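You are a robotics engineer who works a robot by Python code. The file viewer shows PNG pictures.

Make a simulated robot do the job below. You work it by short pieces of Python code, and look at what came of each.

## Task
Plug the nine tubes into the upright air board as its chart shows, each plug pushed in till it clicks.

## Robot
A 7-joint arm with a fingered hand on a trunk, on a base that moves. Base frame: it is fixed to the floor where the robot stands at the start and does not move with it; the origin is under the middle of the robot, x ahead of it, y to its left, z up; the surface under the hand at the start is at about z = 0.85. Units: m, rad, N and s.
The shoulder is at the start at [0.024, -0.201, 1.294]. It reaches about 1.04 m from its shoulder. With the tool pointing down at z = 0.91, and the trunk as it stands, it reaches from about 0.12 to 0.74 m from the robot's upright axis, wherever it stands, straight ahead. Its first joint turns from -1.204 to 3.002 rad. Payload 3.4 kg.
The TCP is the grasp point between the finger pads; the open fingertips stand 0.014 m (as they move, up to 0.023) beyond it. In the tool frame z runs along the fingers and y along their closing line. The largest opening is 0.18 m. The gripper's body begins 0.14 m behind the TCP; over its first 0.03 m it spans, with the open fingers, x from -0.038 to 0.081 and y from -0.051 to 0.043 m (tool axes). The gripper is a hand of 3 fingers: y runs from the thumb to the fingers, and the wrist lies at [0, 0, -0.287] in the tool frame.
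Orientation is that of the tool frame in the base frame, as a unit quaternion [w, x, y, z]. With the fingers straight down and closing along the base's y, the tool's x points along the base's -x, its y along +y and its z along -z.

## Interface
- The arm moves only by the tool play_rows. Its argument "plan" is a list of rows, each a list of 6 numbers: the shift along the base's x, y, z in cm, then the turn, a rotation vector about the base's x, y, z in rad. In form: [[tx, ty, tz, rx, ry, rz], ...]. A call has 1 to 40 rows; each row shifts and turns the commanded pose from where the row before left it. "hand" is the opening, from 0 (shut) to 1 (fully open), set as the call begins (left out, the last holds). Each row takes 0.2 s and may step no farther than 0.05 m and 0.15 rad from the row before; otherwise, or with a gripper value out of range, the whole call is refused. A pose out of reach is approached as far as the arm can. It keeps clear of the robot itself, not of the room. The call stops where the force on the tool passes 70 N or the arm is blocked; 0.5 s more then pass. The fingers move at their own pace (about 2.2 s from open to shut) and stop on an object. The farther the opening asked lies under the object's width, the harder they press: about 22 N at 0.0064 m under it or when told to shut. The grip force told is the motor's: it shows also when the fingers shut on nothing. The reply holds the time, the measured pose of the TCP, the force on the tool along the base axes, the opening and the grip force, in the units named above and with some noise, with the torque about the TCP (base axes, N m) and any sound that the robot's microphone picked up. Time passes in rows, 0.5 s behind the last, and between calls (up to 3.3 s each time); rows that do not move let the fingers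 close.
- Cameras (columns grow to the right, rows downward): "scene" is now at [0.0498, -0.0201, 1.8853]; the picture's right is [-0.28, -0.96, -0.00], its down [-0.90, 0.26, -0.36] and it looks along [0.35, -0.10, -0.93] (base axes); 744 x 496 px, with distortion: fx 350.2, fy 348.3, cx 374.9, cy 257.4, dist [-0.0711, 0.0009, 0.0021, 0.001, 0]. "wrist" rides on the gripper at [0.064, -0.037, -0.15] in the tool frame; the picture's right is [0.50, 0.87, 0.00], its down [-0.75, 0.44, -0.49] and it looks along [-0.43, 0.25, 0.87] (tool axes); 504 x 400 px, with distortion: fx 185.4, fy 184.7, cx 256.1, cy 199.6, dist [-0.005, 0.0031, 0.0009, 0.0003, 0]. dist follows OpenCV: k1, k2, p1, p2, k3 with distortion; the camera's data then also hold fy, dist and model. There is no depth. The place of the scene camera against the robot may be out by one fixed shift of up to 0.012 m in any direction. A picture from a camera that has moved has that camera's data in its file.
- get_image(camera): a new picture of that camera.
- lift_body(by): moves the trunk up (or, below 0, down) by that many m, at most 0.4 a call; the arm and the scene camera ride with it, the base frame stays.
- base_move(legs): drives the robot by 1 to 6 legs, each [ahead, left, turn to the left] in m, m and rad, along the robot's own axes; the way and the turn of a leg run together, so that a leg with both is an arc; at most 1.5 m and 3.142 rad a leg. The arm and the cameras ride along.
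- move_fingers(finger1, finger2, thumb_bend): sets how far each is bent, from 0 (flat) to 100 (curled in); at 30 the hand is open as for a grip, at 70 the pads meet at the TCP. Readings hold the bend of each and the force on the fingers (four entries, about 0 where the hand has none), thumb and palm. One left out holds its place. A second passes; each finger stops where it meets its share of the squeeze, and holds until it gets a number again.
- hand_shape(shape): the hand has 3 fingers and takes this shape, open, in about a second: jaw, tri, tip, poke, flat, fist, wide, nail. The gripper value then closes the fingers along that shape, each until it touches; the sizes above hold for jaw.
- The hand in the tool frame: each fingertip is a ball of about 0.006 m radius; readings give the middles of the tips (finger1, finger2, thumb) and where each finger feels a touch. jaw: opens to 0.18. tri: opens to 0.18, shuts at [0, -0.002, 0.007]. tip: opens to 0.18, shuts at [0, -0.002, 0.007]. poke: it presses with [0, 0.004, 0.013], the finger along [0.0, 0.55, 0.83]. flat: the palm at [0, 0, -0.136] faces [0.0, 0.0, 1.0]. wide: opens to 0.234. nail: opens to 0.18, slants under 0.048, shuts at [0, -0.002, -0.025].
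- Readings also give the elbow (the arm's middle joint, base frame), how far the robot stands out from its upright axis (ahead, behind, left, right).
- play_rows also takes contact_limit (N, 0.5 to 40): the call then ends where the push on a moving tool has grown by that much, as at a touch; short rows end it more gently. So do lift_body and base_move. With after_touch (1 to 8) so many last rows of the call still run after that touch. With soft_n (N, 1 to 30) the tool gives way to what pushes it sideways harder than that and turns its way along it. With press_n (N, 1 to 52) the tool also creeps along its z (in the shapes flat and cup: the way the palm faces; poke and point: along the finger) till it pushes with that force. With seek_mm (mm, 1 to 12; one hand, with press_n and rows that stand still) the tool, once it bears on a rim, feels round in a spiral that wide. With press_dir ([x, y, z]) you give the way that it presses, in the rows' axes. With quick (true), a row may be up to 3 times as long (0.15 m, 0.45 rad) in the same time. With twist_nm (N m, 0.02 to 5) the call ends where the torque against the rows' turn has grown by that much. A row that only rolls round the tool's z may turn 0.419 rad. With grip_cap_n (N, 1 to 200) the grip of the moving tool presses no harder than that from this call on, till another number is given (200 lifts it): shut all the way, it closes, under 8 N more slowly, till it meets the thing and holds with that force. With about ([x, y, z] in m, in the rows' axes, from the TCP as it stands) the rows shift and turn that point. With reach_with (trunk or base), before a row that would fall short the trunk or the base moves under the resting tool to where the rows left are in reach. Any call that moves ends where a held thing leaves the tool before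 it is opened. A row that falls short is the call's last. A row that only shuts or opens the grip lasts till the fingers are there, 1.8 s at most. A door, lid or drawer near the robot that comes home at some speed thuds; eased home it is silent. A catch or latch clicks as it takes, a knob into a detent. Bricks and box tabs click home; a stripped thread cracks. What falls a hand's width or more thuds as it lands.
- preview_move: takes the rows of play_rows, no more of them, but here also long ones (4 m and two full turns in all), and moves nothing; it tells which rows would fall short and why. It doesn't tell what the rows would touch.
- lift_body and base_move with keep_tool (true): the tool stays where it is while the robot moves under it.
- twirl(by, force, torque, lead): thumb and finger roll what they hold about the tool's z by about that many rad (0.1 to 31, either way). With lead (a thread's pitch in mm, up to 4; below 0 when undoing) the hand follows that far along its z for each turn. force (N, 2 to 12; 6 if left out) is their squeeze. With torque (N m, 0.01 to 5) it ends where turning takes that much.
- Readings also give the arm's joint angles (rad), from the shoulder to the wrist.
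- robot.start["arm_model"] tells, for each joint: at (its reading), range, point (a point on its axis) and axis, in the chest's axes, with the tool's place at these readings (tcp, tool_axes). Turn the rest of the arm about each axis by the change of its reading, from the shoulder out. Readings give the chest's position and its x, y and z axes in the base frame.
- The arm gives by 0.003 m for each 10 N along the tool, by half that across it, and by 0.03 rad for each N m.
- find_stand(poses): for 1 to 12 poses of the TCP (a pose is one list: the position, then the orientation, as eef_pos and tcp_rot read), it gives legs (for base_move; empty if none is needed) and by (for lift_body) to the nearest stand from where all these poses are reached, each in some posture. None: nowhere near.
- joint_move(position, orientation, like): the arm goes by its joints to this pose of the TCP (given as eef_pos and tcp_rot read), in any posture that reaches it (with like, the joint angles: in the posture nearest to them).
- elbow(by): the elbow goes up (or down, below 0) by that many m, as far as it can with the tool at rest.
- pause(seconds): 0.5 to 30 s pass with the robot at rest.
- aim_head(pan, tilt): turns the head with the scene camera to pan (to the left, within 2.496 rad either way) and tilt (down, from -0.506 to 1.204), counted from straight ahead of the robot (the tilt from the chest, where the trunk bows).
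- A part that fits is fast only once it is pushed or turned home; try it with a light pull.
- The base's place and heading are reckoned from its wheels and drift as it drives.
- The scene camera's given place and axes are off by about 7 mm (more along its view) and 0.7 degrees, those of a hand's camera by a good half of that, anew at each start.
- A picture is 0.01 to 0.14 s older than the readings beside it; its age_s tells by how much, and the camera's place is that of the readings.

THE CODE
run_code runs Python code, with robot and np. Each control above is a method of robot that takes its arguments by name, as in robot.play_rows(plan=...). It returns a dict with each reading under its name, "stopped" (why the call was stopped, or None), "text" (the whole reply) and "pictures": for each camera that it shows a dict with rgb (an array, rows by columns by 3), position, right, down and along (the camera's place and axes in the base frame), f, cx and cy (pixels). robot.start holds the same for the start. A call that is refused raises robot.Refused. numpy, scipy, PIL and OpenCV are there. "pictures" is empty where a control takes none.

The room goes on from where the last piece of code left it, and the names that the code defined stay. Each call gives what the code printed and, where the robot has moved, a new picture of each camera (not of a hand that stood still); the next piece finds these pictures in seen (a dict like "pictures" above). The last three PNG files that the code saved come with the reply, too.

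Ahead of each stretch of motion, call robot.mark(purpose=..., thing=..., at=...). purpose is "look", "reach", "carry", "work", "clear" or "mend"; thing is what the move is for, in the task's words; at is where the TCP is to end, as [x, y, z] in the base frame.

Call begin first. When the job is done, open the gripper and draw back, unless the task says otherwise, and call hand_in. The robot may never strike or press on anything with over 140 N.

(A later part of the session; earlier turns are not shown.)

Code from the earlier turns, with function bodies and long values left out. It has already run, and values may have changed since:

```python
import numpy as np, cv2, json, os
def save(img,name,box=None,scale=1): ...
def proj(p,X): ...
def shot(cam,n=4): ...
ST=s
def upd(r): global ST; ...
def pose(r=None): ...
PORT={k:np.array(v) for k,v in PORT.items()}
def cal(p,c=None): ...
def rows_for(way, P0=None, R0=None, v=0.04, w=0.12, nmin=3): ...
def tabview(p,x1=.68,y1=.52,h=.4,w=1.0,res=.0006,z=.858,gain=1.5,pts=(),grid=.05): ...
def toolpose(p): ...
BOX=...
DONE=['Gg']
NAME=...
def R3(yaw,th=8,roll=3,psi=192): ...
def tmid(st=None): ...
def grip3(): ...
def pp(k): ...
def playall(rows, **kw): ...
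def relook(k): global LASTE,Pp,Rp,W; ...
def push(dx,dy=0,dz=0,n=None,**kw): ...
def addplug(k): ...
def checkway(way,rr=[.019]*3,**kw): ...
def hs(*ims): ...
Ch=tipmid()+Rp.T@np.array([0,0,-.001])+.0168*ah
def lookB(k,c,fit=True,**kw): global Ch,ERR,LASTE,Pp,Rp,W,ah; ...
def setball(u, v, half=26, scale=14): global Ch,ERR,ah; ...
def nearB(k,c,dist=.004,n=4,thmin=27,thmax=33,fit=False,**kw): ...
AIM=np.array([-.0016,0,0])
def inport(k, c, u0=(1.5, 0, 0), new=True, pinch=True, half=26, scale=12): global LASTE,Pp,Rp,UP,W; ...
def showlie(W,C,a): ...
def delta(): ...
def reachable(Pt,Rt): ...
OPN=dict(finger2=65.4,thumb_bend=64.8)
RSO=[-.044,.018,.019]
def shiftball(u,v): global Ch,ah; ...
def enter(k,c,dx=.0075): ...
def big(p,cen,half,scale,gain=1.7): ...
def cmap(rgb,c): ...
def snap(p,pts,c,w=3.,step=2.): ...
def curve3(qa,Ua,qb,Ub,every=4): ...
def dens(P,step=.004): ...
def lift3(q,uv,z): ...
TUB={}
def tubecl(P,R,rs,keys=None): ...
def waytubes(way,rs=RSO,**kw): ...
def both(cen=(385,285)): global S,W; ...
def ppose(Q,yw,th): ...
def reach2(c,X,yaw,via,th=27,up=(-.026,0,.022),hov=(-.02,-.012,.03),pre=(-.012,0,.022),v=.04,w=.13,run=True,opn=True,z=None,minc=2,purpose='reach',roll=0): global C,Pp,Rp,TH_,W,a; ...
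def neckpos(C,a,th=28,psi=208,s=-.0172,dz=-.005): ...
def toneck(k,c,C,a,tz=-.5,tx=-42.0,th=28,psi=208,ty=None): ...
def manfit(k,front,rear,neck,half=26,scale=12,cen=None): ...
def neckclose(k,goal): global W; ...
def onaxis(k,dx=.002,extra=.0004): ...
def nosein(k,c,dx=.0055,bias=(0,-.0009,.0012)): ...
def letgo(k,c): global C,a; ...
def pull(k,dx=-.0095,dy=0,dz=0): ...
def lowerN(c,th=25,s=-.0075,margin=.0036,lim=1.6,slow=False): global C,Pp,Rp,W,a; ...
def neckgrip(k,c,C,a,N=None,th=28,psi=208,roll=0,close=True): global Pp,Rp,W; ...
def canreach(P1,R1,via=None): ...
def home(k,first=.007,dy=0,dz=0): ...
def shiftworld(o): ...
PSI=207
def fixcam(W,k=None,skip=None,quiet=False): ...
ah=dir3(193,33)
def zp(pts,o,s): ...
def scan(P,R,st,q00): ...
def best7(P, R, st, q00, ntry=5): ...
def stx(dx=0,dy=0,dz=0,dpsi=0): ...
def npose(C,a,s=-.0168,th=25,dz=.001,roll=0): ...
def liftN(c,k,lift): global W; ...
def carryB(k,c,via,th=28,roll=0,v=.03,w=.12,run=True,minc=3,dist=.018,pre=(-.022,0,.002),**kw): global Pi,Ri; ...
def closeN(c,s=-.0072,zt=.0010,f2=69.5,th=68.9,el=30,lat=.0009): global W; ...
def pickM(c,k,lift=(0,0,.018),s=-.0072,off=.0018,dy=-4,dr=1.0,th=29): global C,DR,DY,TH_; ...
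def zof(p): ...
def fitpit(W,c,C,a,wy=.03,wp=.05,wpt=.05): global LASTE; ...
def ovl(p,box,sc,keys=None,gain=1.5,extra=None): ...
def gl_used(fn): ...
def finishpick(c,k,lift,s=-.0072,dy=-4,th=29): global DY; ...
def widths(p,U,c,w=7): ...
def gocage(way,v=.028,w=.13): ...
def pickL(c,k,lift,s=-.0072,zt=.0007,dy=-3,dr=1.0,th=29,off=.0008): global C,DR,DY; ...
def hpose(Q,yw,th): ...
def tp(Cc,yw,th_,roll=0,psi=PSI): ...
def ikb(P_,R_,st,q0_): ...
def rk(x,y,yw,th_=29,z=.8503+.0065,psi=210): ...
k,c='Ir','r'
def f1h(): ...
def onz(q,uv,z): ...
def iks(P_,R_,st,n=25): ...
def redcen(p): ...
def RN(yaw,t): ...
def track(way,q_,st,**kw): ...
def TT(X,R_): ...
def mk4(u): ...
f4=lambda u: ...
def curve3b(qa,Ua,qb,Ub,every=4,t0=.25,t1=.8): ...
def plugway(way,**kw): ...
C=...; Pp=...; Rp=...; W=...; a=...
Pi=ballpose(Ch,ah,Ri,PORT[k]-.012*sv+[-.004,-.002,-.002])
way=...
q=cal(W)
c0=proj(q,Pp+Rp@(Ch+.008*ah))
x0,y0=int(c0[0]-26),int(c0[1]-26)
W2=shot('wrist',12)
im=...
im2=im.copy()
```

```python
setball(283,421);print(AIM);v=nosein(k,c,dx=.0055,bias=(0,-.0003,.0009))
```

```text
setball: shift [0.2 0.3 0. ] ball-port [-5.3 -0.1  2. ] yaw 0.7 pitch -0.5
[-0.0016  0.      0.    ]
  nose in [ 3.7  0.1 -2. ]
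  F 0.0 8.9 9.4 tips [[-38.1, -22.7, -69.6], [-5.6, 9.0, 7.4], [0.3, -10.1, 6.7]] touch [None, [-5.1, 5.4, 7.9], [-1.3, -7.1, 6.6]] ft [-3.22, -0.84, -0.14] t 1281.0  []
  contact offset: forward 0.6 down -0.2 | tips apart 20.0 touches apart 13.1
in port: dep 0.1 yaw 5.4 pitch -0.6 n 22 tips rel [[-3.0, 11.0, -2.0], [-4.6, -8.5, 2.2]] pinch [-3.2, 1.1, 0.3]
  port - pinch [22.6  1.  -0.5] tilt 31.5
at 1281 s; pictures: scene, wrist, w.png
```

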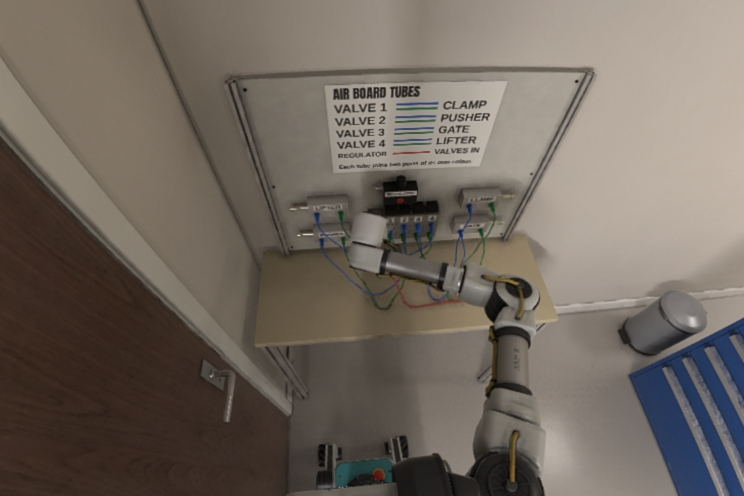

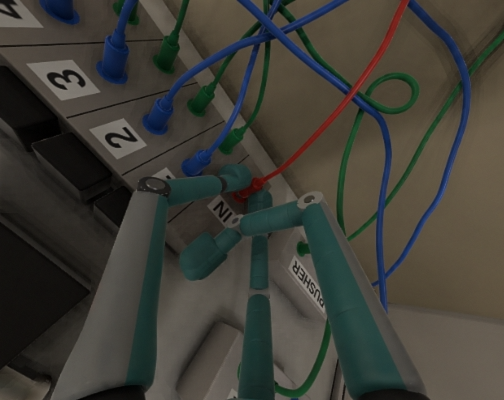

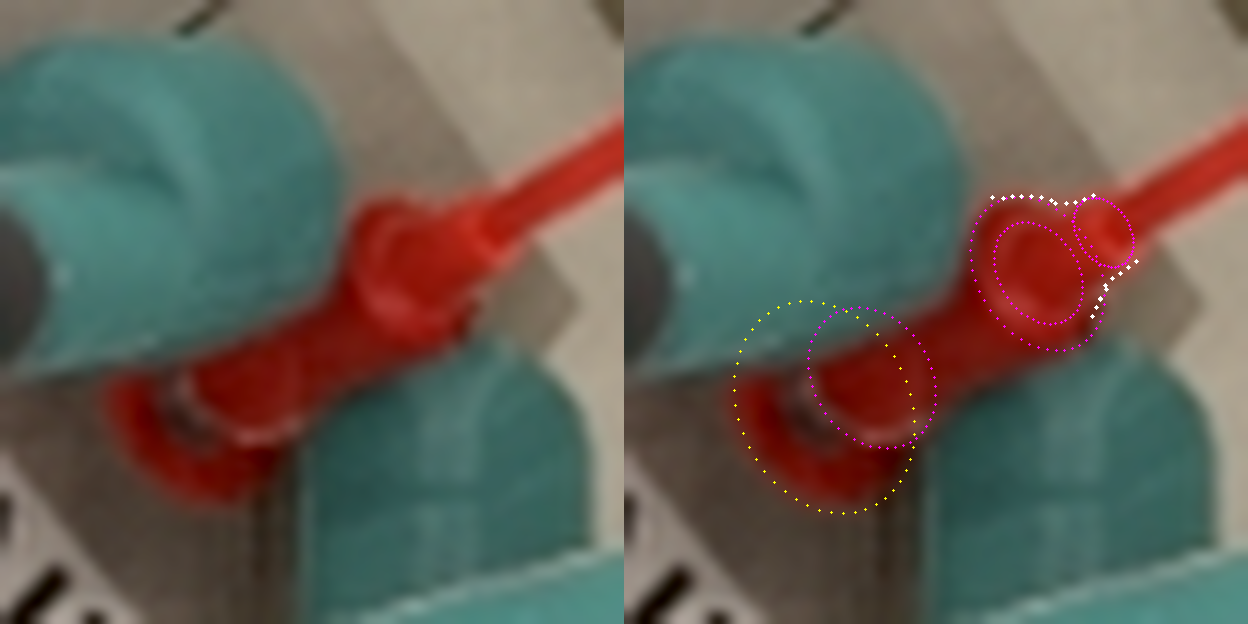

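```python
push(.0025,.0013,-.0007);delta();r=inport(k,c,(1.6,3,0),wd=.3);v=pp(k)
```

```text
F 0.0 9.1 10.4 tips [[-38.1, -22.7, -69.6], [-5.6, 9.0, 7.4], [0.3, -10.1, 6.7]] touch [None, [-3.8, 5.2, 7.8], [-0.5, -6.9, 7.4]] ft [-5.45, -1.72, 0.1] t 1281.9  []
  contact offset: forward -0.0 down 0.7 | tips apart 20.0 touches apart 12.5
in port: dep 1.3 yaw 3.5 pitch 1.6 n 25 tips rel [[-3.4, 11.0, -1.5], [-4.2, -8.5, 2.7]] pinch [-3.9, 0.7, 0.0]
  port - pinch [22.   0.7  0.6] tilt 31.5
at 1282 s; pictures: scene, wrist, w.png
```

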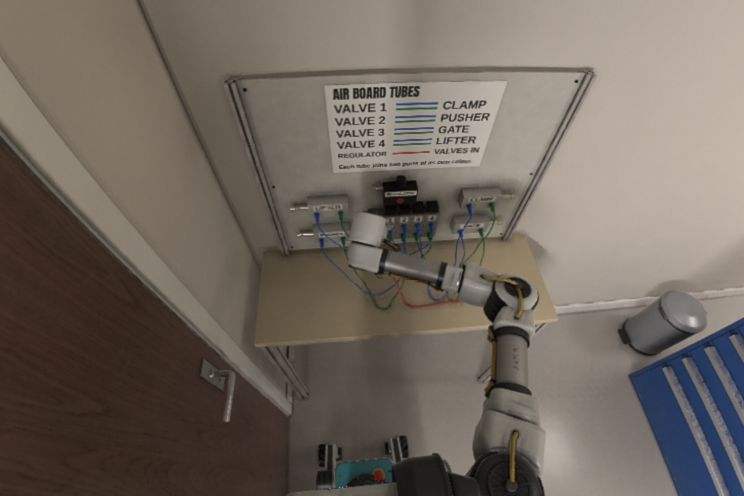

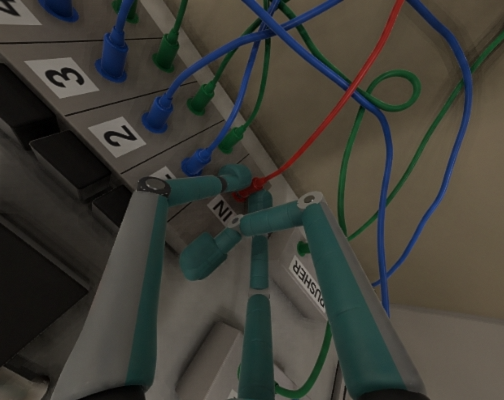

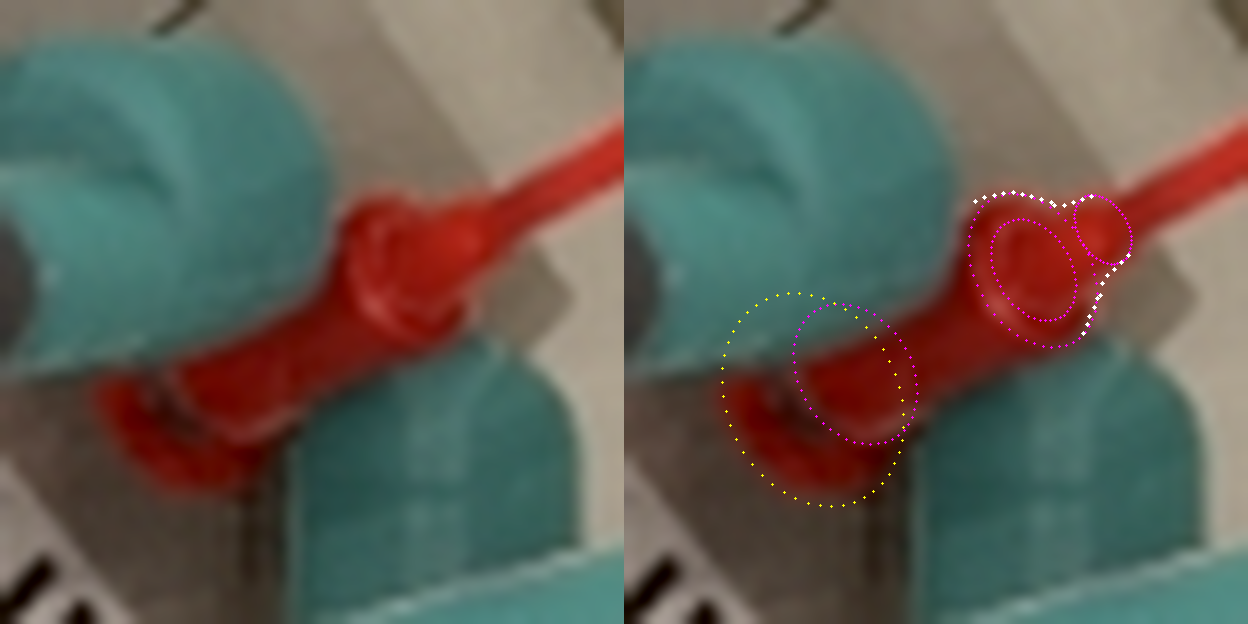

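```python
push(.001,0,-.0035,n=3);delta();r=inport(k,c,(2.0,3,5),wd=.3);v=pp(k)
```

```text
F 0.0 9.3 11.3 tips [[-38.1, -22.7, -69.6], [-4.8, 9.2, 7.0], [0.3, -10.1, 6.7]] touch [None, [-4.1, 4.8, 7.7], [-1.6, -6.9, 7.5]] ft [-6.18, -1.63, 1.61] t 1283.0  []
  contact offset: forward 1.0 down 0.2 | tips apart 20.0 touches apart 12.0
in port: dep 1.9 yaw 3.5 pitch 6.8 n 26 tips rel [[-4.3, 11.0, -1.7], [-3.8, -8.5, 2.5]] pinch [-3.0, 0.8, 0.1]
  port - pinch [20.5  0.6  2.6] tilt 31.5
at 1283 s; pictures: scene, wrist, w.png
```

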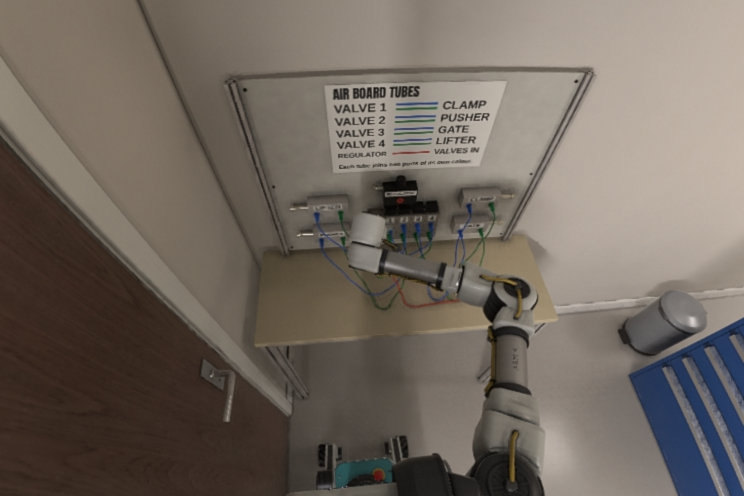

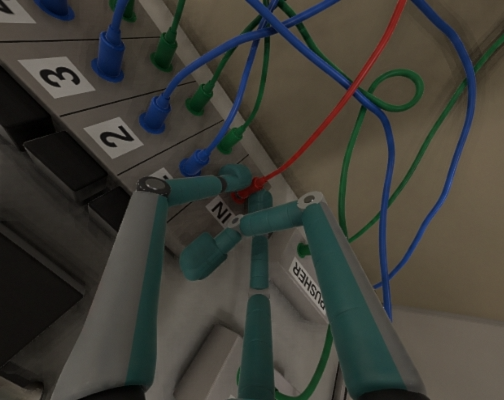

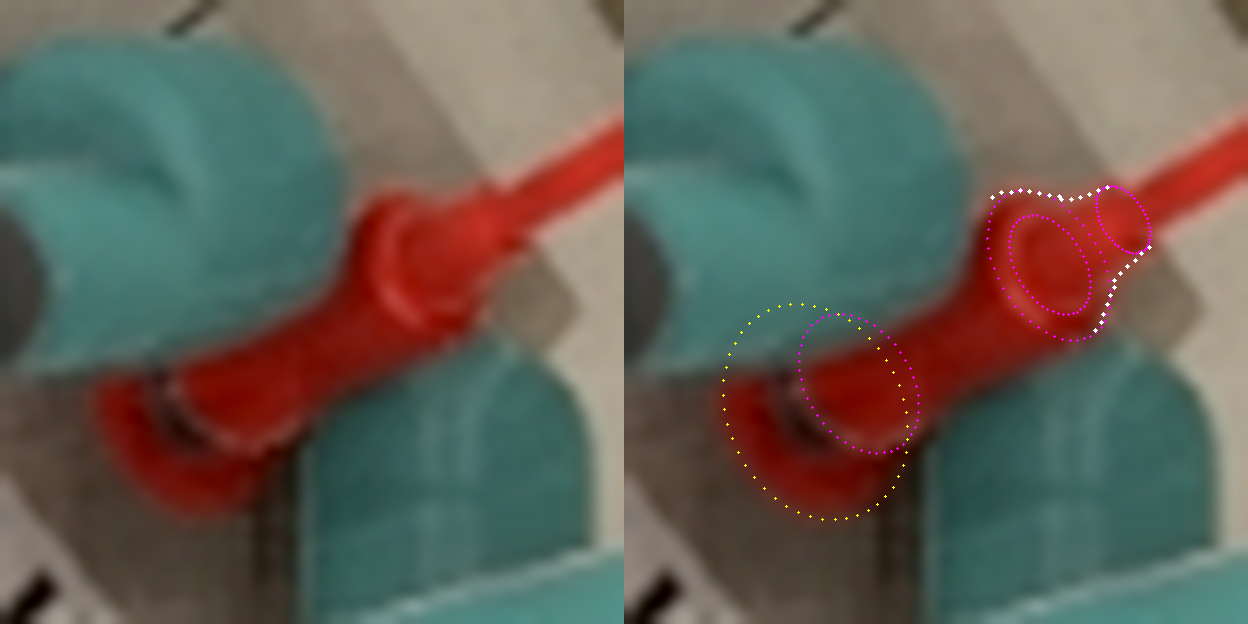

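```python
letgo(k,c);n0=(C-.0172*a-PORT[k])*1e3;print(n0)
neckgrip(k,c,C,a,N=(-34.1,n0[1]+.3,-4.9),roll=-10,close=None)
```

```text
F 0.0 0.1 0.0 tips [[-38.1, -22.7, -69.6], [-13.1, 10.0, 7.6], [0.0, -15.2, 7.4]] touch [None, None, None] ft [-1.95, -0.47, 0.41] t 1283.9  []
in port: dep 2.5 yaw 3.5 pitch 7.9 n 44 tips rel [[5.1, 15.5, -1.0], [0.4, -12.3, 2.3]] 
tool-port [-24.2   1.2   1. ] neck [-41.5  -2.1  -0.1]
[-33.8126  -2.2403  -5.0378]
  neck [-33.8  -2.2  -5. ] goal [-34.1  -1.9  -4.9] move [-18.2  -1.7  -1.2] [-5.1  4.7  6.6] t1b 6.0 #48
    tips [[-3.6, 15.5, -0.5], [-7.2, -12.4, 3.5]]
    tips [[-11.6, 15.5, -0.5], [-13.7, -12.4, 4.3]]
    tips [[-15.0, 15.3, -1.0], [-15.9, -12.6, 4.4]]
at 1284 s; pictures: scene, wrist, w.png
```

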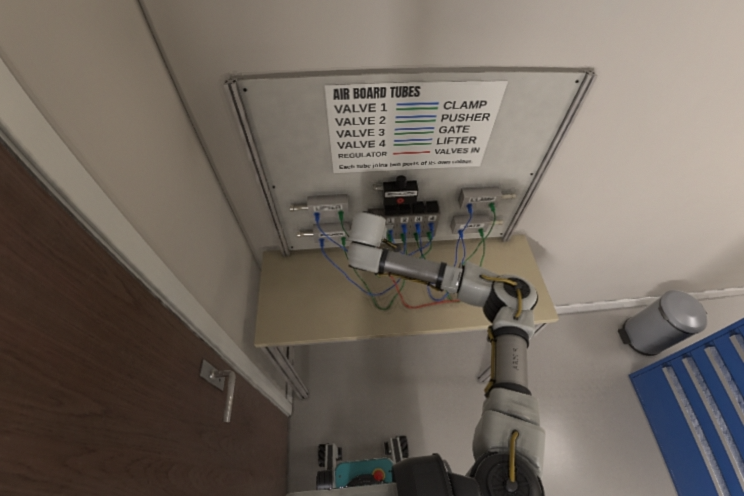

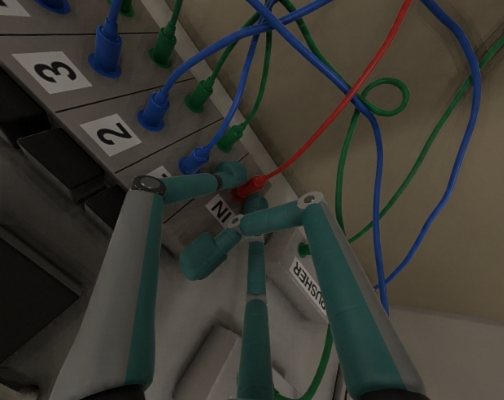

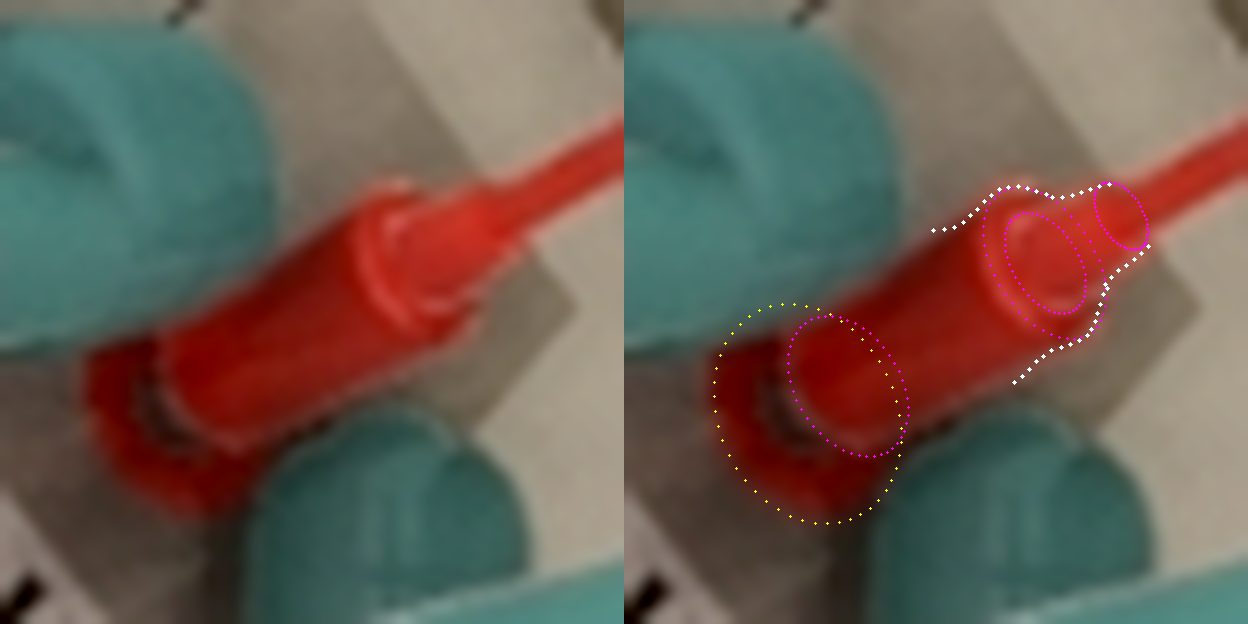

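```python
robot.mark(purpose='reach',thing='neck of the red plug in port VALVES IN',at=(PORT[k]+[-.041,-.003,0]).round(3).tolist())
ok=neckgrip(k,c,C,a,N=(-34.0,n0[1]+.1,-6.2),roll=-9);print(ok)
```

```text
neck [-33.8  -2.2  -5. ] goal [-34.   -2.1  -6.2] move [-18.1  -1.9  -2.5] [-4.1  4.6  6.6] t1b 4.9 #48
    tips [[-3.6, 15.5, -0.6], [-7.1, -12.4, 3.2]]
    tips [[-11.7, 15.3, -1.1], [-13.7, -12.6, 3.3]]
    tips [[-15.1, 15.1, -2.1], [-16.0, -12.8, 2.8]]
  F 0.0 0.0 0.0 tips [[-38.1, -22.7, -69.6], [-12.6, 8.0, 7.7], [0.0, -15.2, 7.4]] touch [None, None, None] ft [0.3, -0.1, -1.1] t 1285.1  []
  off [ 2.3 -1.1 -0.2]
  shift
  F 0.0 7.3 6.6 tips [[-38.1, -22.7, -69.6], [-5.9, 5.1, 7.6], [0.3, -7.8, 8.4]] touch [None, [-6.2, 0.7, 8.5], [-1.8, -4.2, 7.3]] ft [0.65, 0.36, 0.19] t 1286.8  []
  port - pinch [33.7  1.8  5.6] tilt 27.8
tool-port [-41.3  -1.3  -0.6]
True
at 1287 s; pictures: scene, wrist, w.png
```

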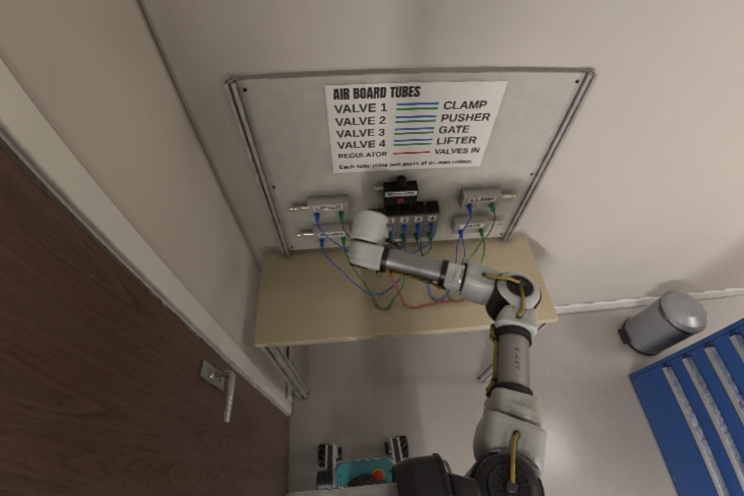

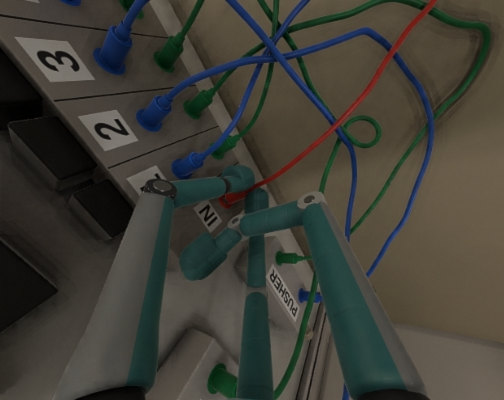

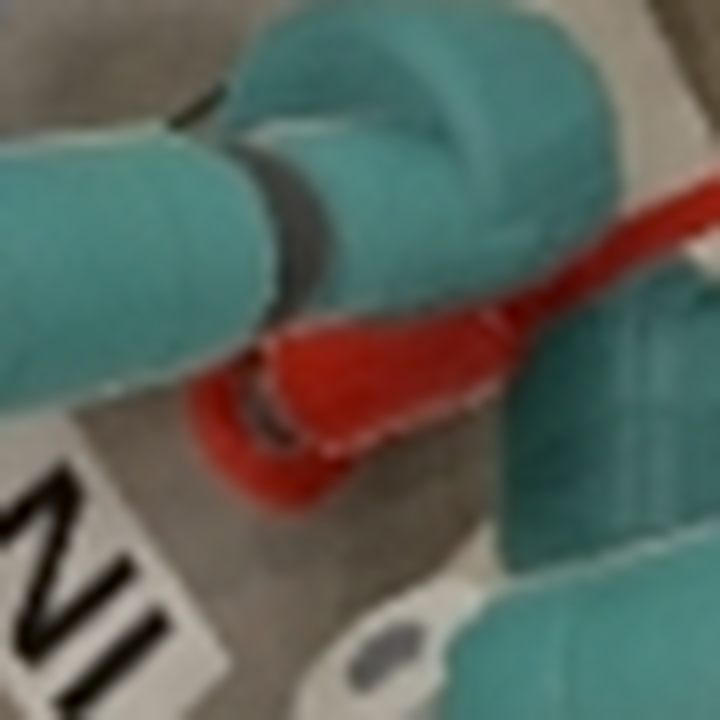

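```python
robot.mark(purpose='work',thing='press the red plug home in port VALVES IN',at=(PORT[k]+[-.033,0,.005]).round(3).tolist())
v=onaxis(k,extra=.0008)
```

```text
F 0.1 8.1 8.2 tips [[-38.1, -22.7, -69.6], [-6.5, 6.1, 8.3], [0.5, -6.7, 6.5]] touch [None, [-4.8, 1.8, 7.4], [-2.1, -4.4, 6.5]] ft [-1.87, -0.21, -0.46] t 1287.9  []
  port - pinch [34.   0.5  0.2] tilt 27.7
tool-port [-40.5  -0.3   4.3]
at 1288 s; pictures: scene, wrist, w.png
```

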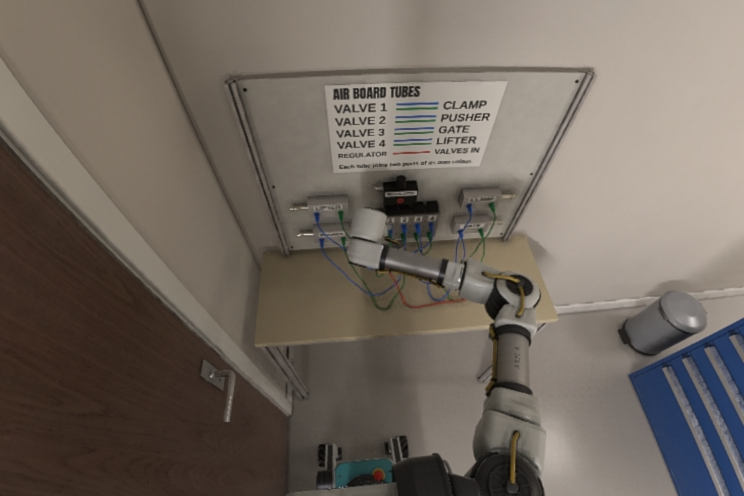

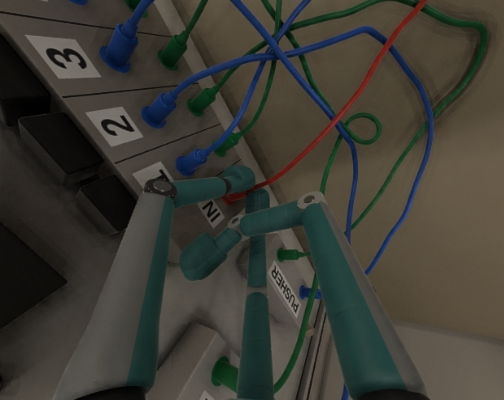

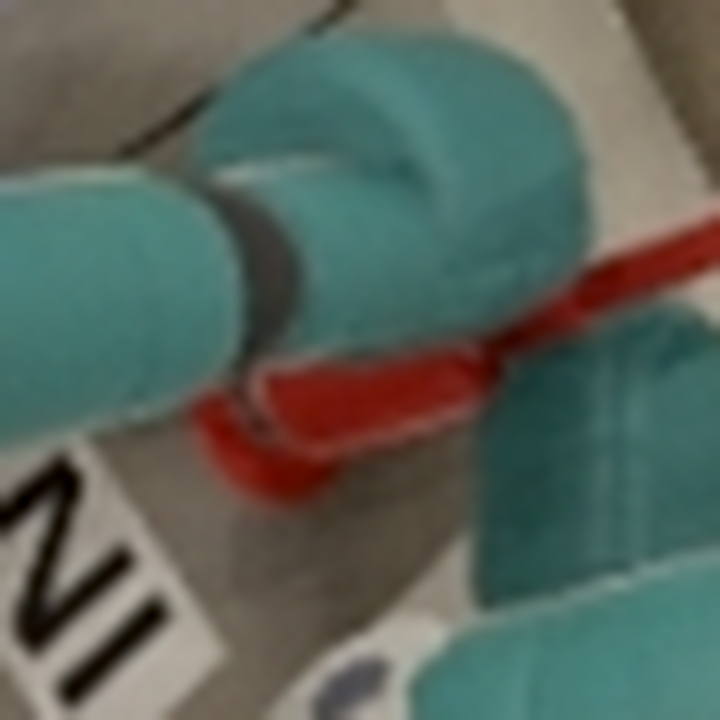

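```python
h=home(k,.0075,0,.0007);print(h)
```

```text
F 0.0 7.7 6.1 tips [[-38.1, -22.7, -69.6], [-4.6, 7.4, 7.0], [-0.6, -5.2, 6.0]] touch [None, [-6.7, 3.3, 8.9], [-2.9, -3.8, 7.6]] ft [-10.05, -0.67, -0.67] t 1289.4  []
  port - pinch [27.9 -1.4  1.2] tilt 27.5
tool-port [-35.5   0.2   4.4] False
  F 0.1 9.3 6.3 tips [[-38.1, -22.7, -69.6], [-4.6, 7.4, 7.0], [-0.6, -5.2, 6.0]] touch [None, [-7.1, 3.9, 8.5], [-2.6, -3.3, 7.4]] ft [-10.74, 0.38, -1.08] t 1290.4  []
  port - pinch [26.7 -1.4  0.4] tilt 27.4
tool-port [-34.   -0.3   5.1] False
False
at 1290 s; pictures: scene, wrist, w.png
```

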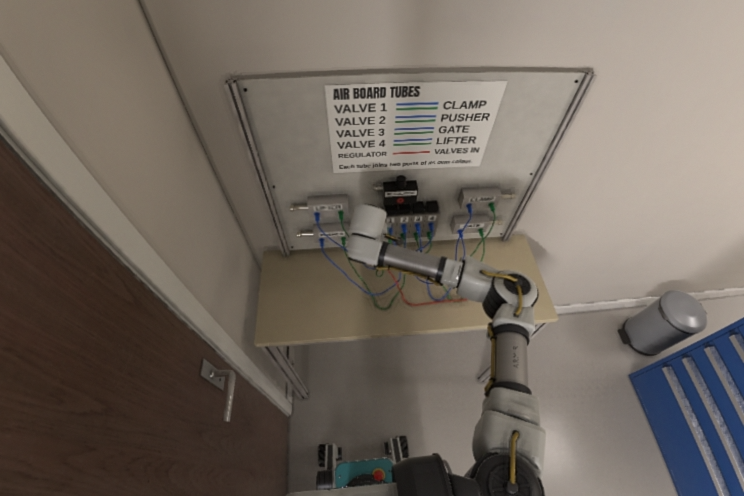

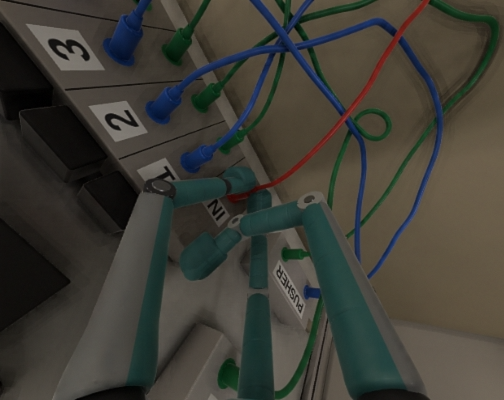

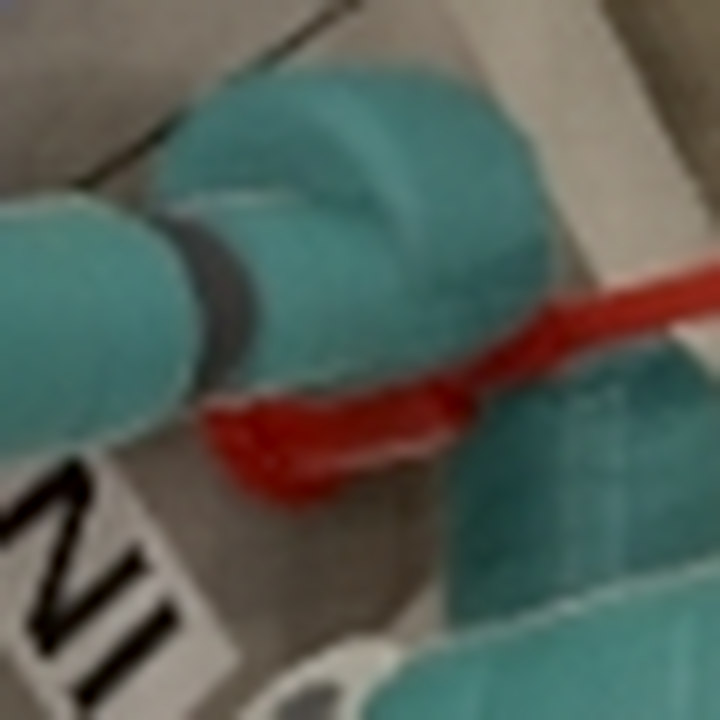

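```python
h=push(.0028,-.001,.0002,n=2);v=relook(k);print('tool-port',((Pp-PORT[k])*1e3).round(1),h)
```

```text
['heard: snap']
  F 0.0 9.8 6.8 tips [[-38.1, -22.7, -69.6], [-3.8, 7.4, 6.7], [-0.6, -5.2, 6.0]] touch [None, [-6.6, 4.1, 9.0], [-3.1, -4.1, 7.6]] ft [-12.49, 0.36, -1.69] t 1291.3  ['heard: snap']
  port - pinch [24.1 -0.   0.6] tilt 27.5
tool-port [-31.8  -1.4   5. ] True
at 1291 s; pictures: scene, wrist, w.png
```

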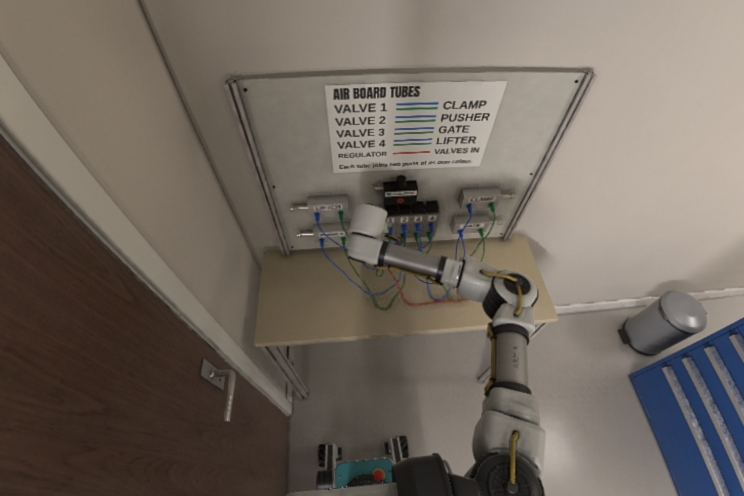

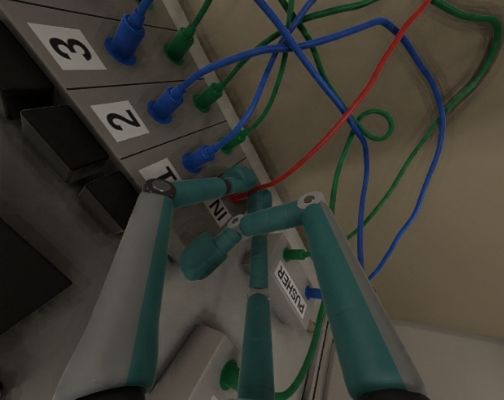

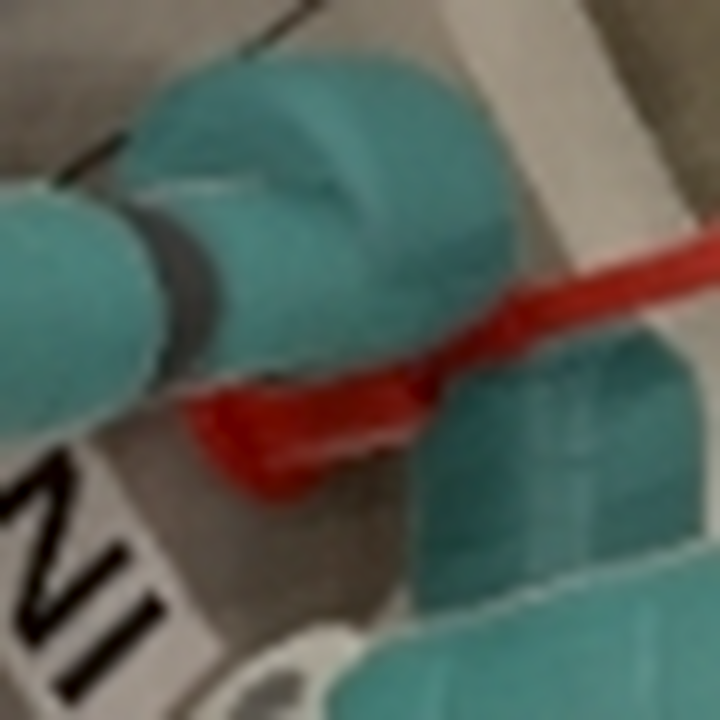

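```python
pull(k,-.0125,.0003,-.001)
S=shot('scene',8);save(tabview(cal(S),x1=.64,y1=.25,h=.40,w=.75,res=.0006,z=.854),'s.png')
```

```text
F 0.0 4.1 2.3 tips [[-38.1, -22.7, -69.6], [-6.7, 3.8, 8.4], [0.6, -6.6, 9.9]] touch [None, [-7.5, 0.1, 9.0], [-2.9, -3.7, 6.7]] ft [0.08, 1.45, -1.13] t 1292.6  []
[2.1, 2.7, -2.5]
  port - pinch [29.5  1.2 -0.5] tilt 27.7
[-38.   -1.3   5. ]
at 1293 s; pictures: scene, wrist, w.png, s.png
```

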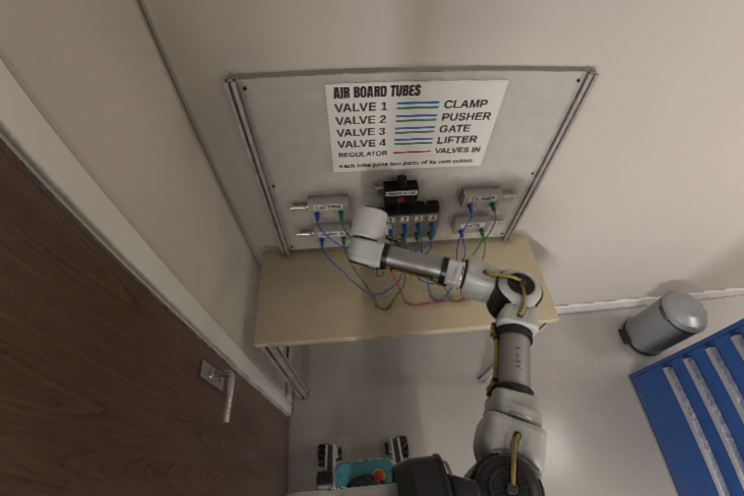

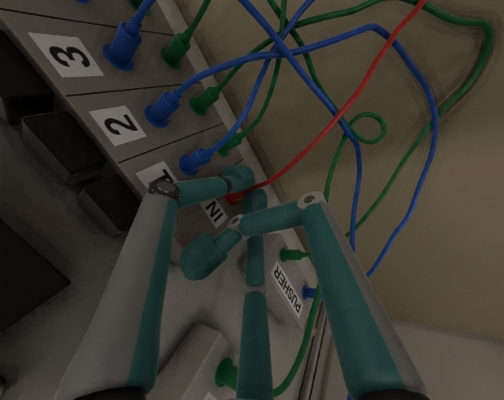

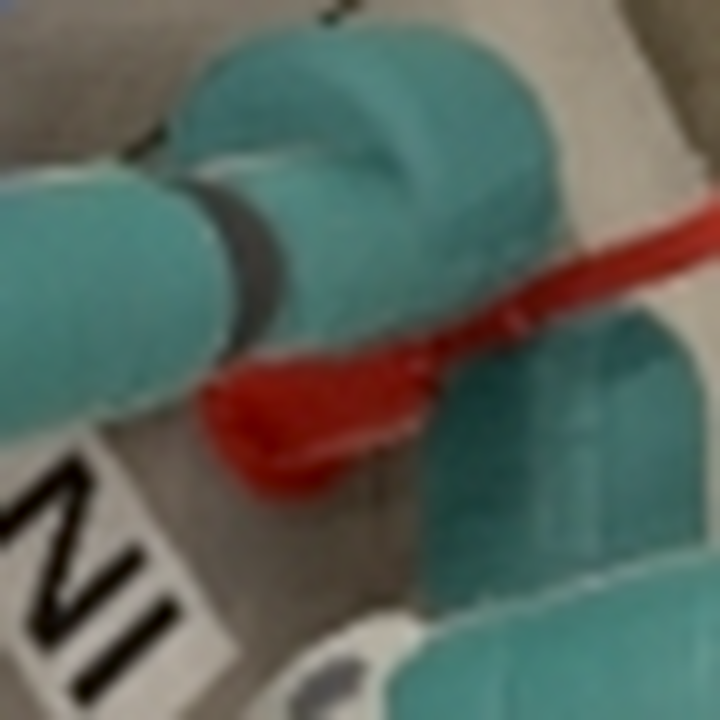

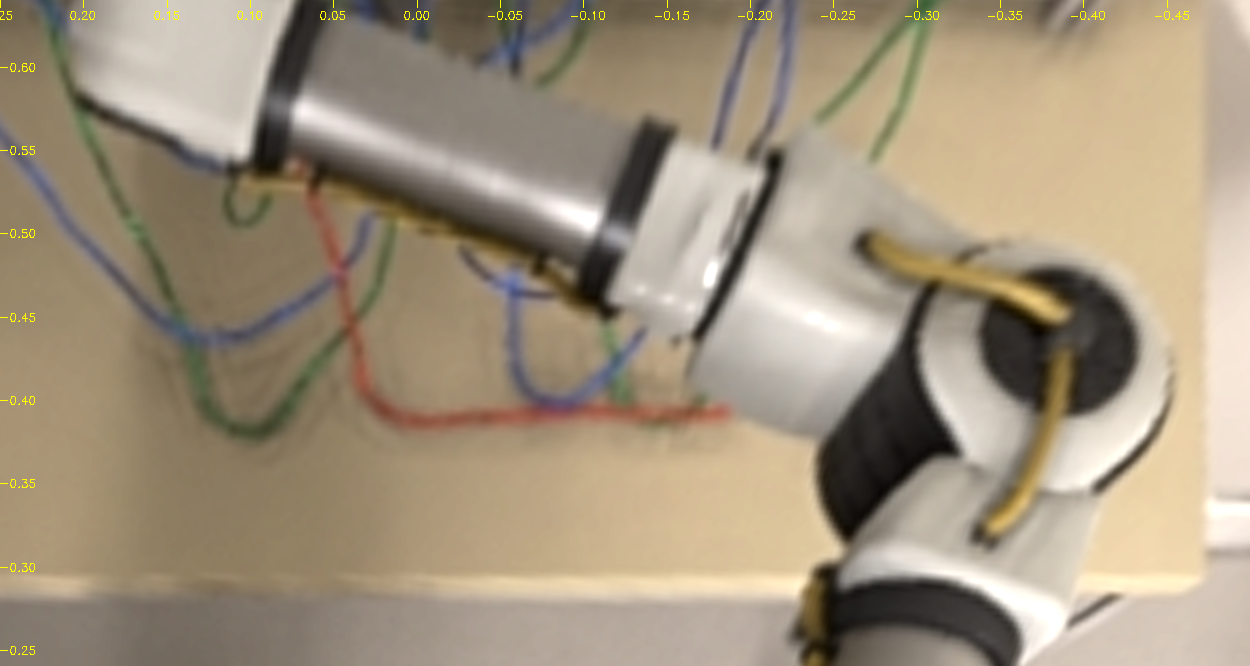

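```python
push(-.0035,0,0,n=2);print(ST['ft_force']);v=relook(k);print(((Pp-PORT[k])*1e3).round(1))
```

```text
F 0.1 2.0 0.3 tips [[-38.1, -22.7, -69.6], [-5.0, 2.1, 8.6], [-0.4, -9.0, 7.4]] touch [None, [-7.6, -2.1, 10.3], None] ft [1.26, 1.71, -1.41] t 1294.0  []
[0.6, 2.9, -0.6]
[-43.1  -1.3   4.9]
at 1294 s; pictures: scene, wrist, w.png
```

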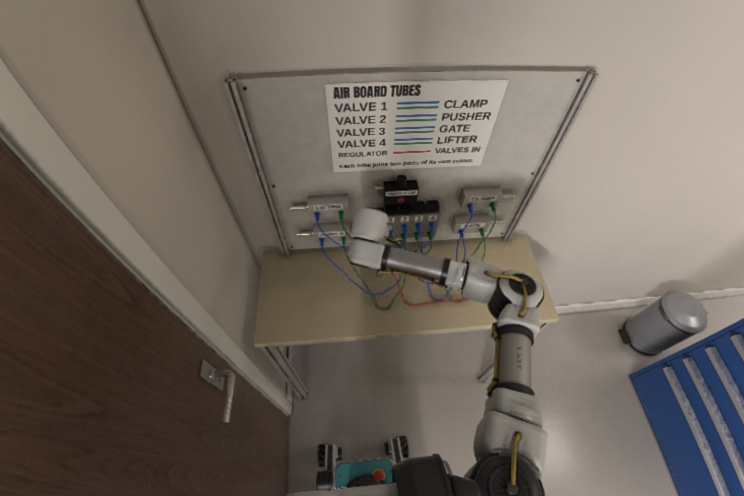

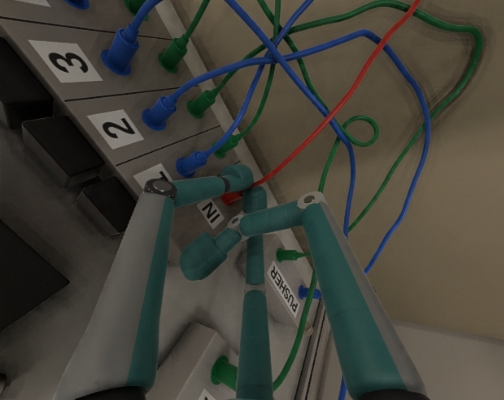

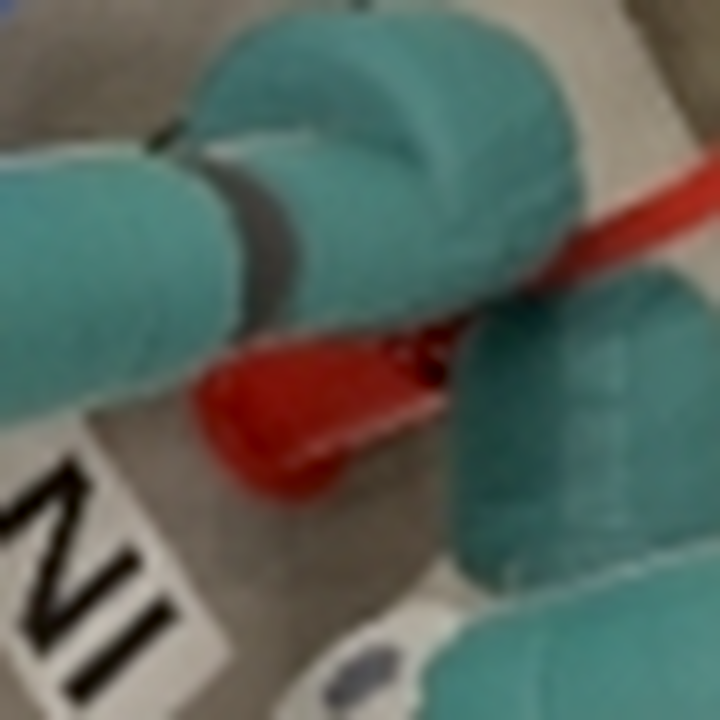

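```python
DONE.append('Ir');addplug('Ir');k='Rr'
TUB['RD']=dens([[.556,.113,.999],[.52,.105,.995],[.48,.085,.98],[.44,.06,.945],[.39,.04,.895],[.372,.01,.875],[.378,-.05,.868],[.385,-.12,.868],[.39,-.19,.86]])
P,R=pose()
way=[(P+[-.016,.004,.03],R),(np.array([.45,.09,1.09]),R3(0,29,-3,PSI)),(np.array([.345,-.04,1.07]),R3(-6,30,0,PSI)),(np.array([.33,-.18,.99]),R3(-12,30,0,PSI)),(np.array([.375,-.245,.915]),R3(-15,30,0,PSI))]
B0=dict(BOX);BOX.pop('tIr');BOX.pop('pIr');ok=checkway(way,RSO,v=.04,w=.13);BOX.update(B0);waytubes(way,v=.04,w=.13)
```

```text
way: 17 rows, least clearance t1b 8.6 #45 at row 0 | every row is in reach
  tubes {'LGl': (14.2, 34, 0), 'RB': (15.4, 45, 0), 'RD': (8.7, 21, 0)}
at 1294 s; pictures: scene, wrist
```

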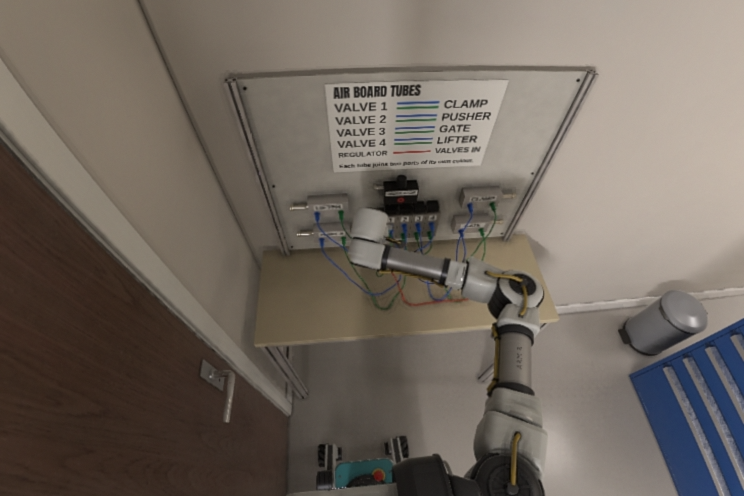

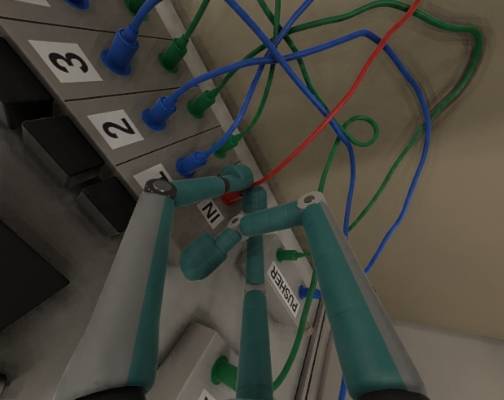

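```python
robot.mark(purpose='clear',thing='plug in port VALVES IN',at=[.45,.09,1.09])
upd(robot.move_fingers(**OPN));grip3()
robot.mark(purpose='reach',thing='red tube plug',at=[.40,-.235,.86])
gocage(way,v=.04,w=.13);print(ST['joint angles'],pose()[0])
W=shot('wrist',6);S=shot('scene',6);Pp,Rp=toolpose(W)
save(tabview(cal(S),x1=.64,y1=.25,h=.40,w=.75,res=.0006,z=.854),'s.png')
save(cv2.resize(np.clip(W['rgb'][40:300,120:460]*1.7,0,255).astype(np.uint8),None,fx=4,fy=4,interpolation=cv2.INTER_CUBIC),'w.png')
```

```text
F 0.0 0.0 0.2 tips [[-38.1, -22.7, -69.6], [-15.7, 7.3, 8.5], [0.4, -20.1, 6.9]] touch [None, None, None] ft [0.18, 0.57, -0.08] t 1295.1  []
  F 0.1 0.0 0.0 tips [[-38.1, -22.7, -69.6], [-15.6, 8.2, 7.8], [0.4, -20.1, 6.9]] touch [None, None, None] ft [-0.6, -0.2, -0.4] t 1299.0  []
[1.035, 1.431, -1.443, 2.133, 0.752, -1.023, -0.819] [ 0.3763 -0.2442  0.915 ]
at 1299 s; pictures: scene, wrist, s.png, w.png
```

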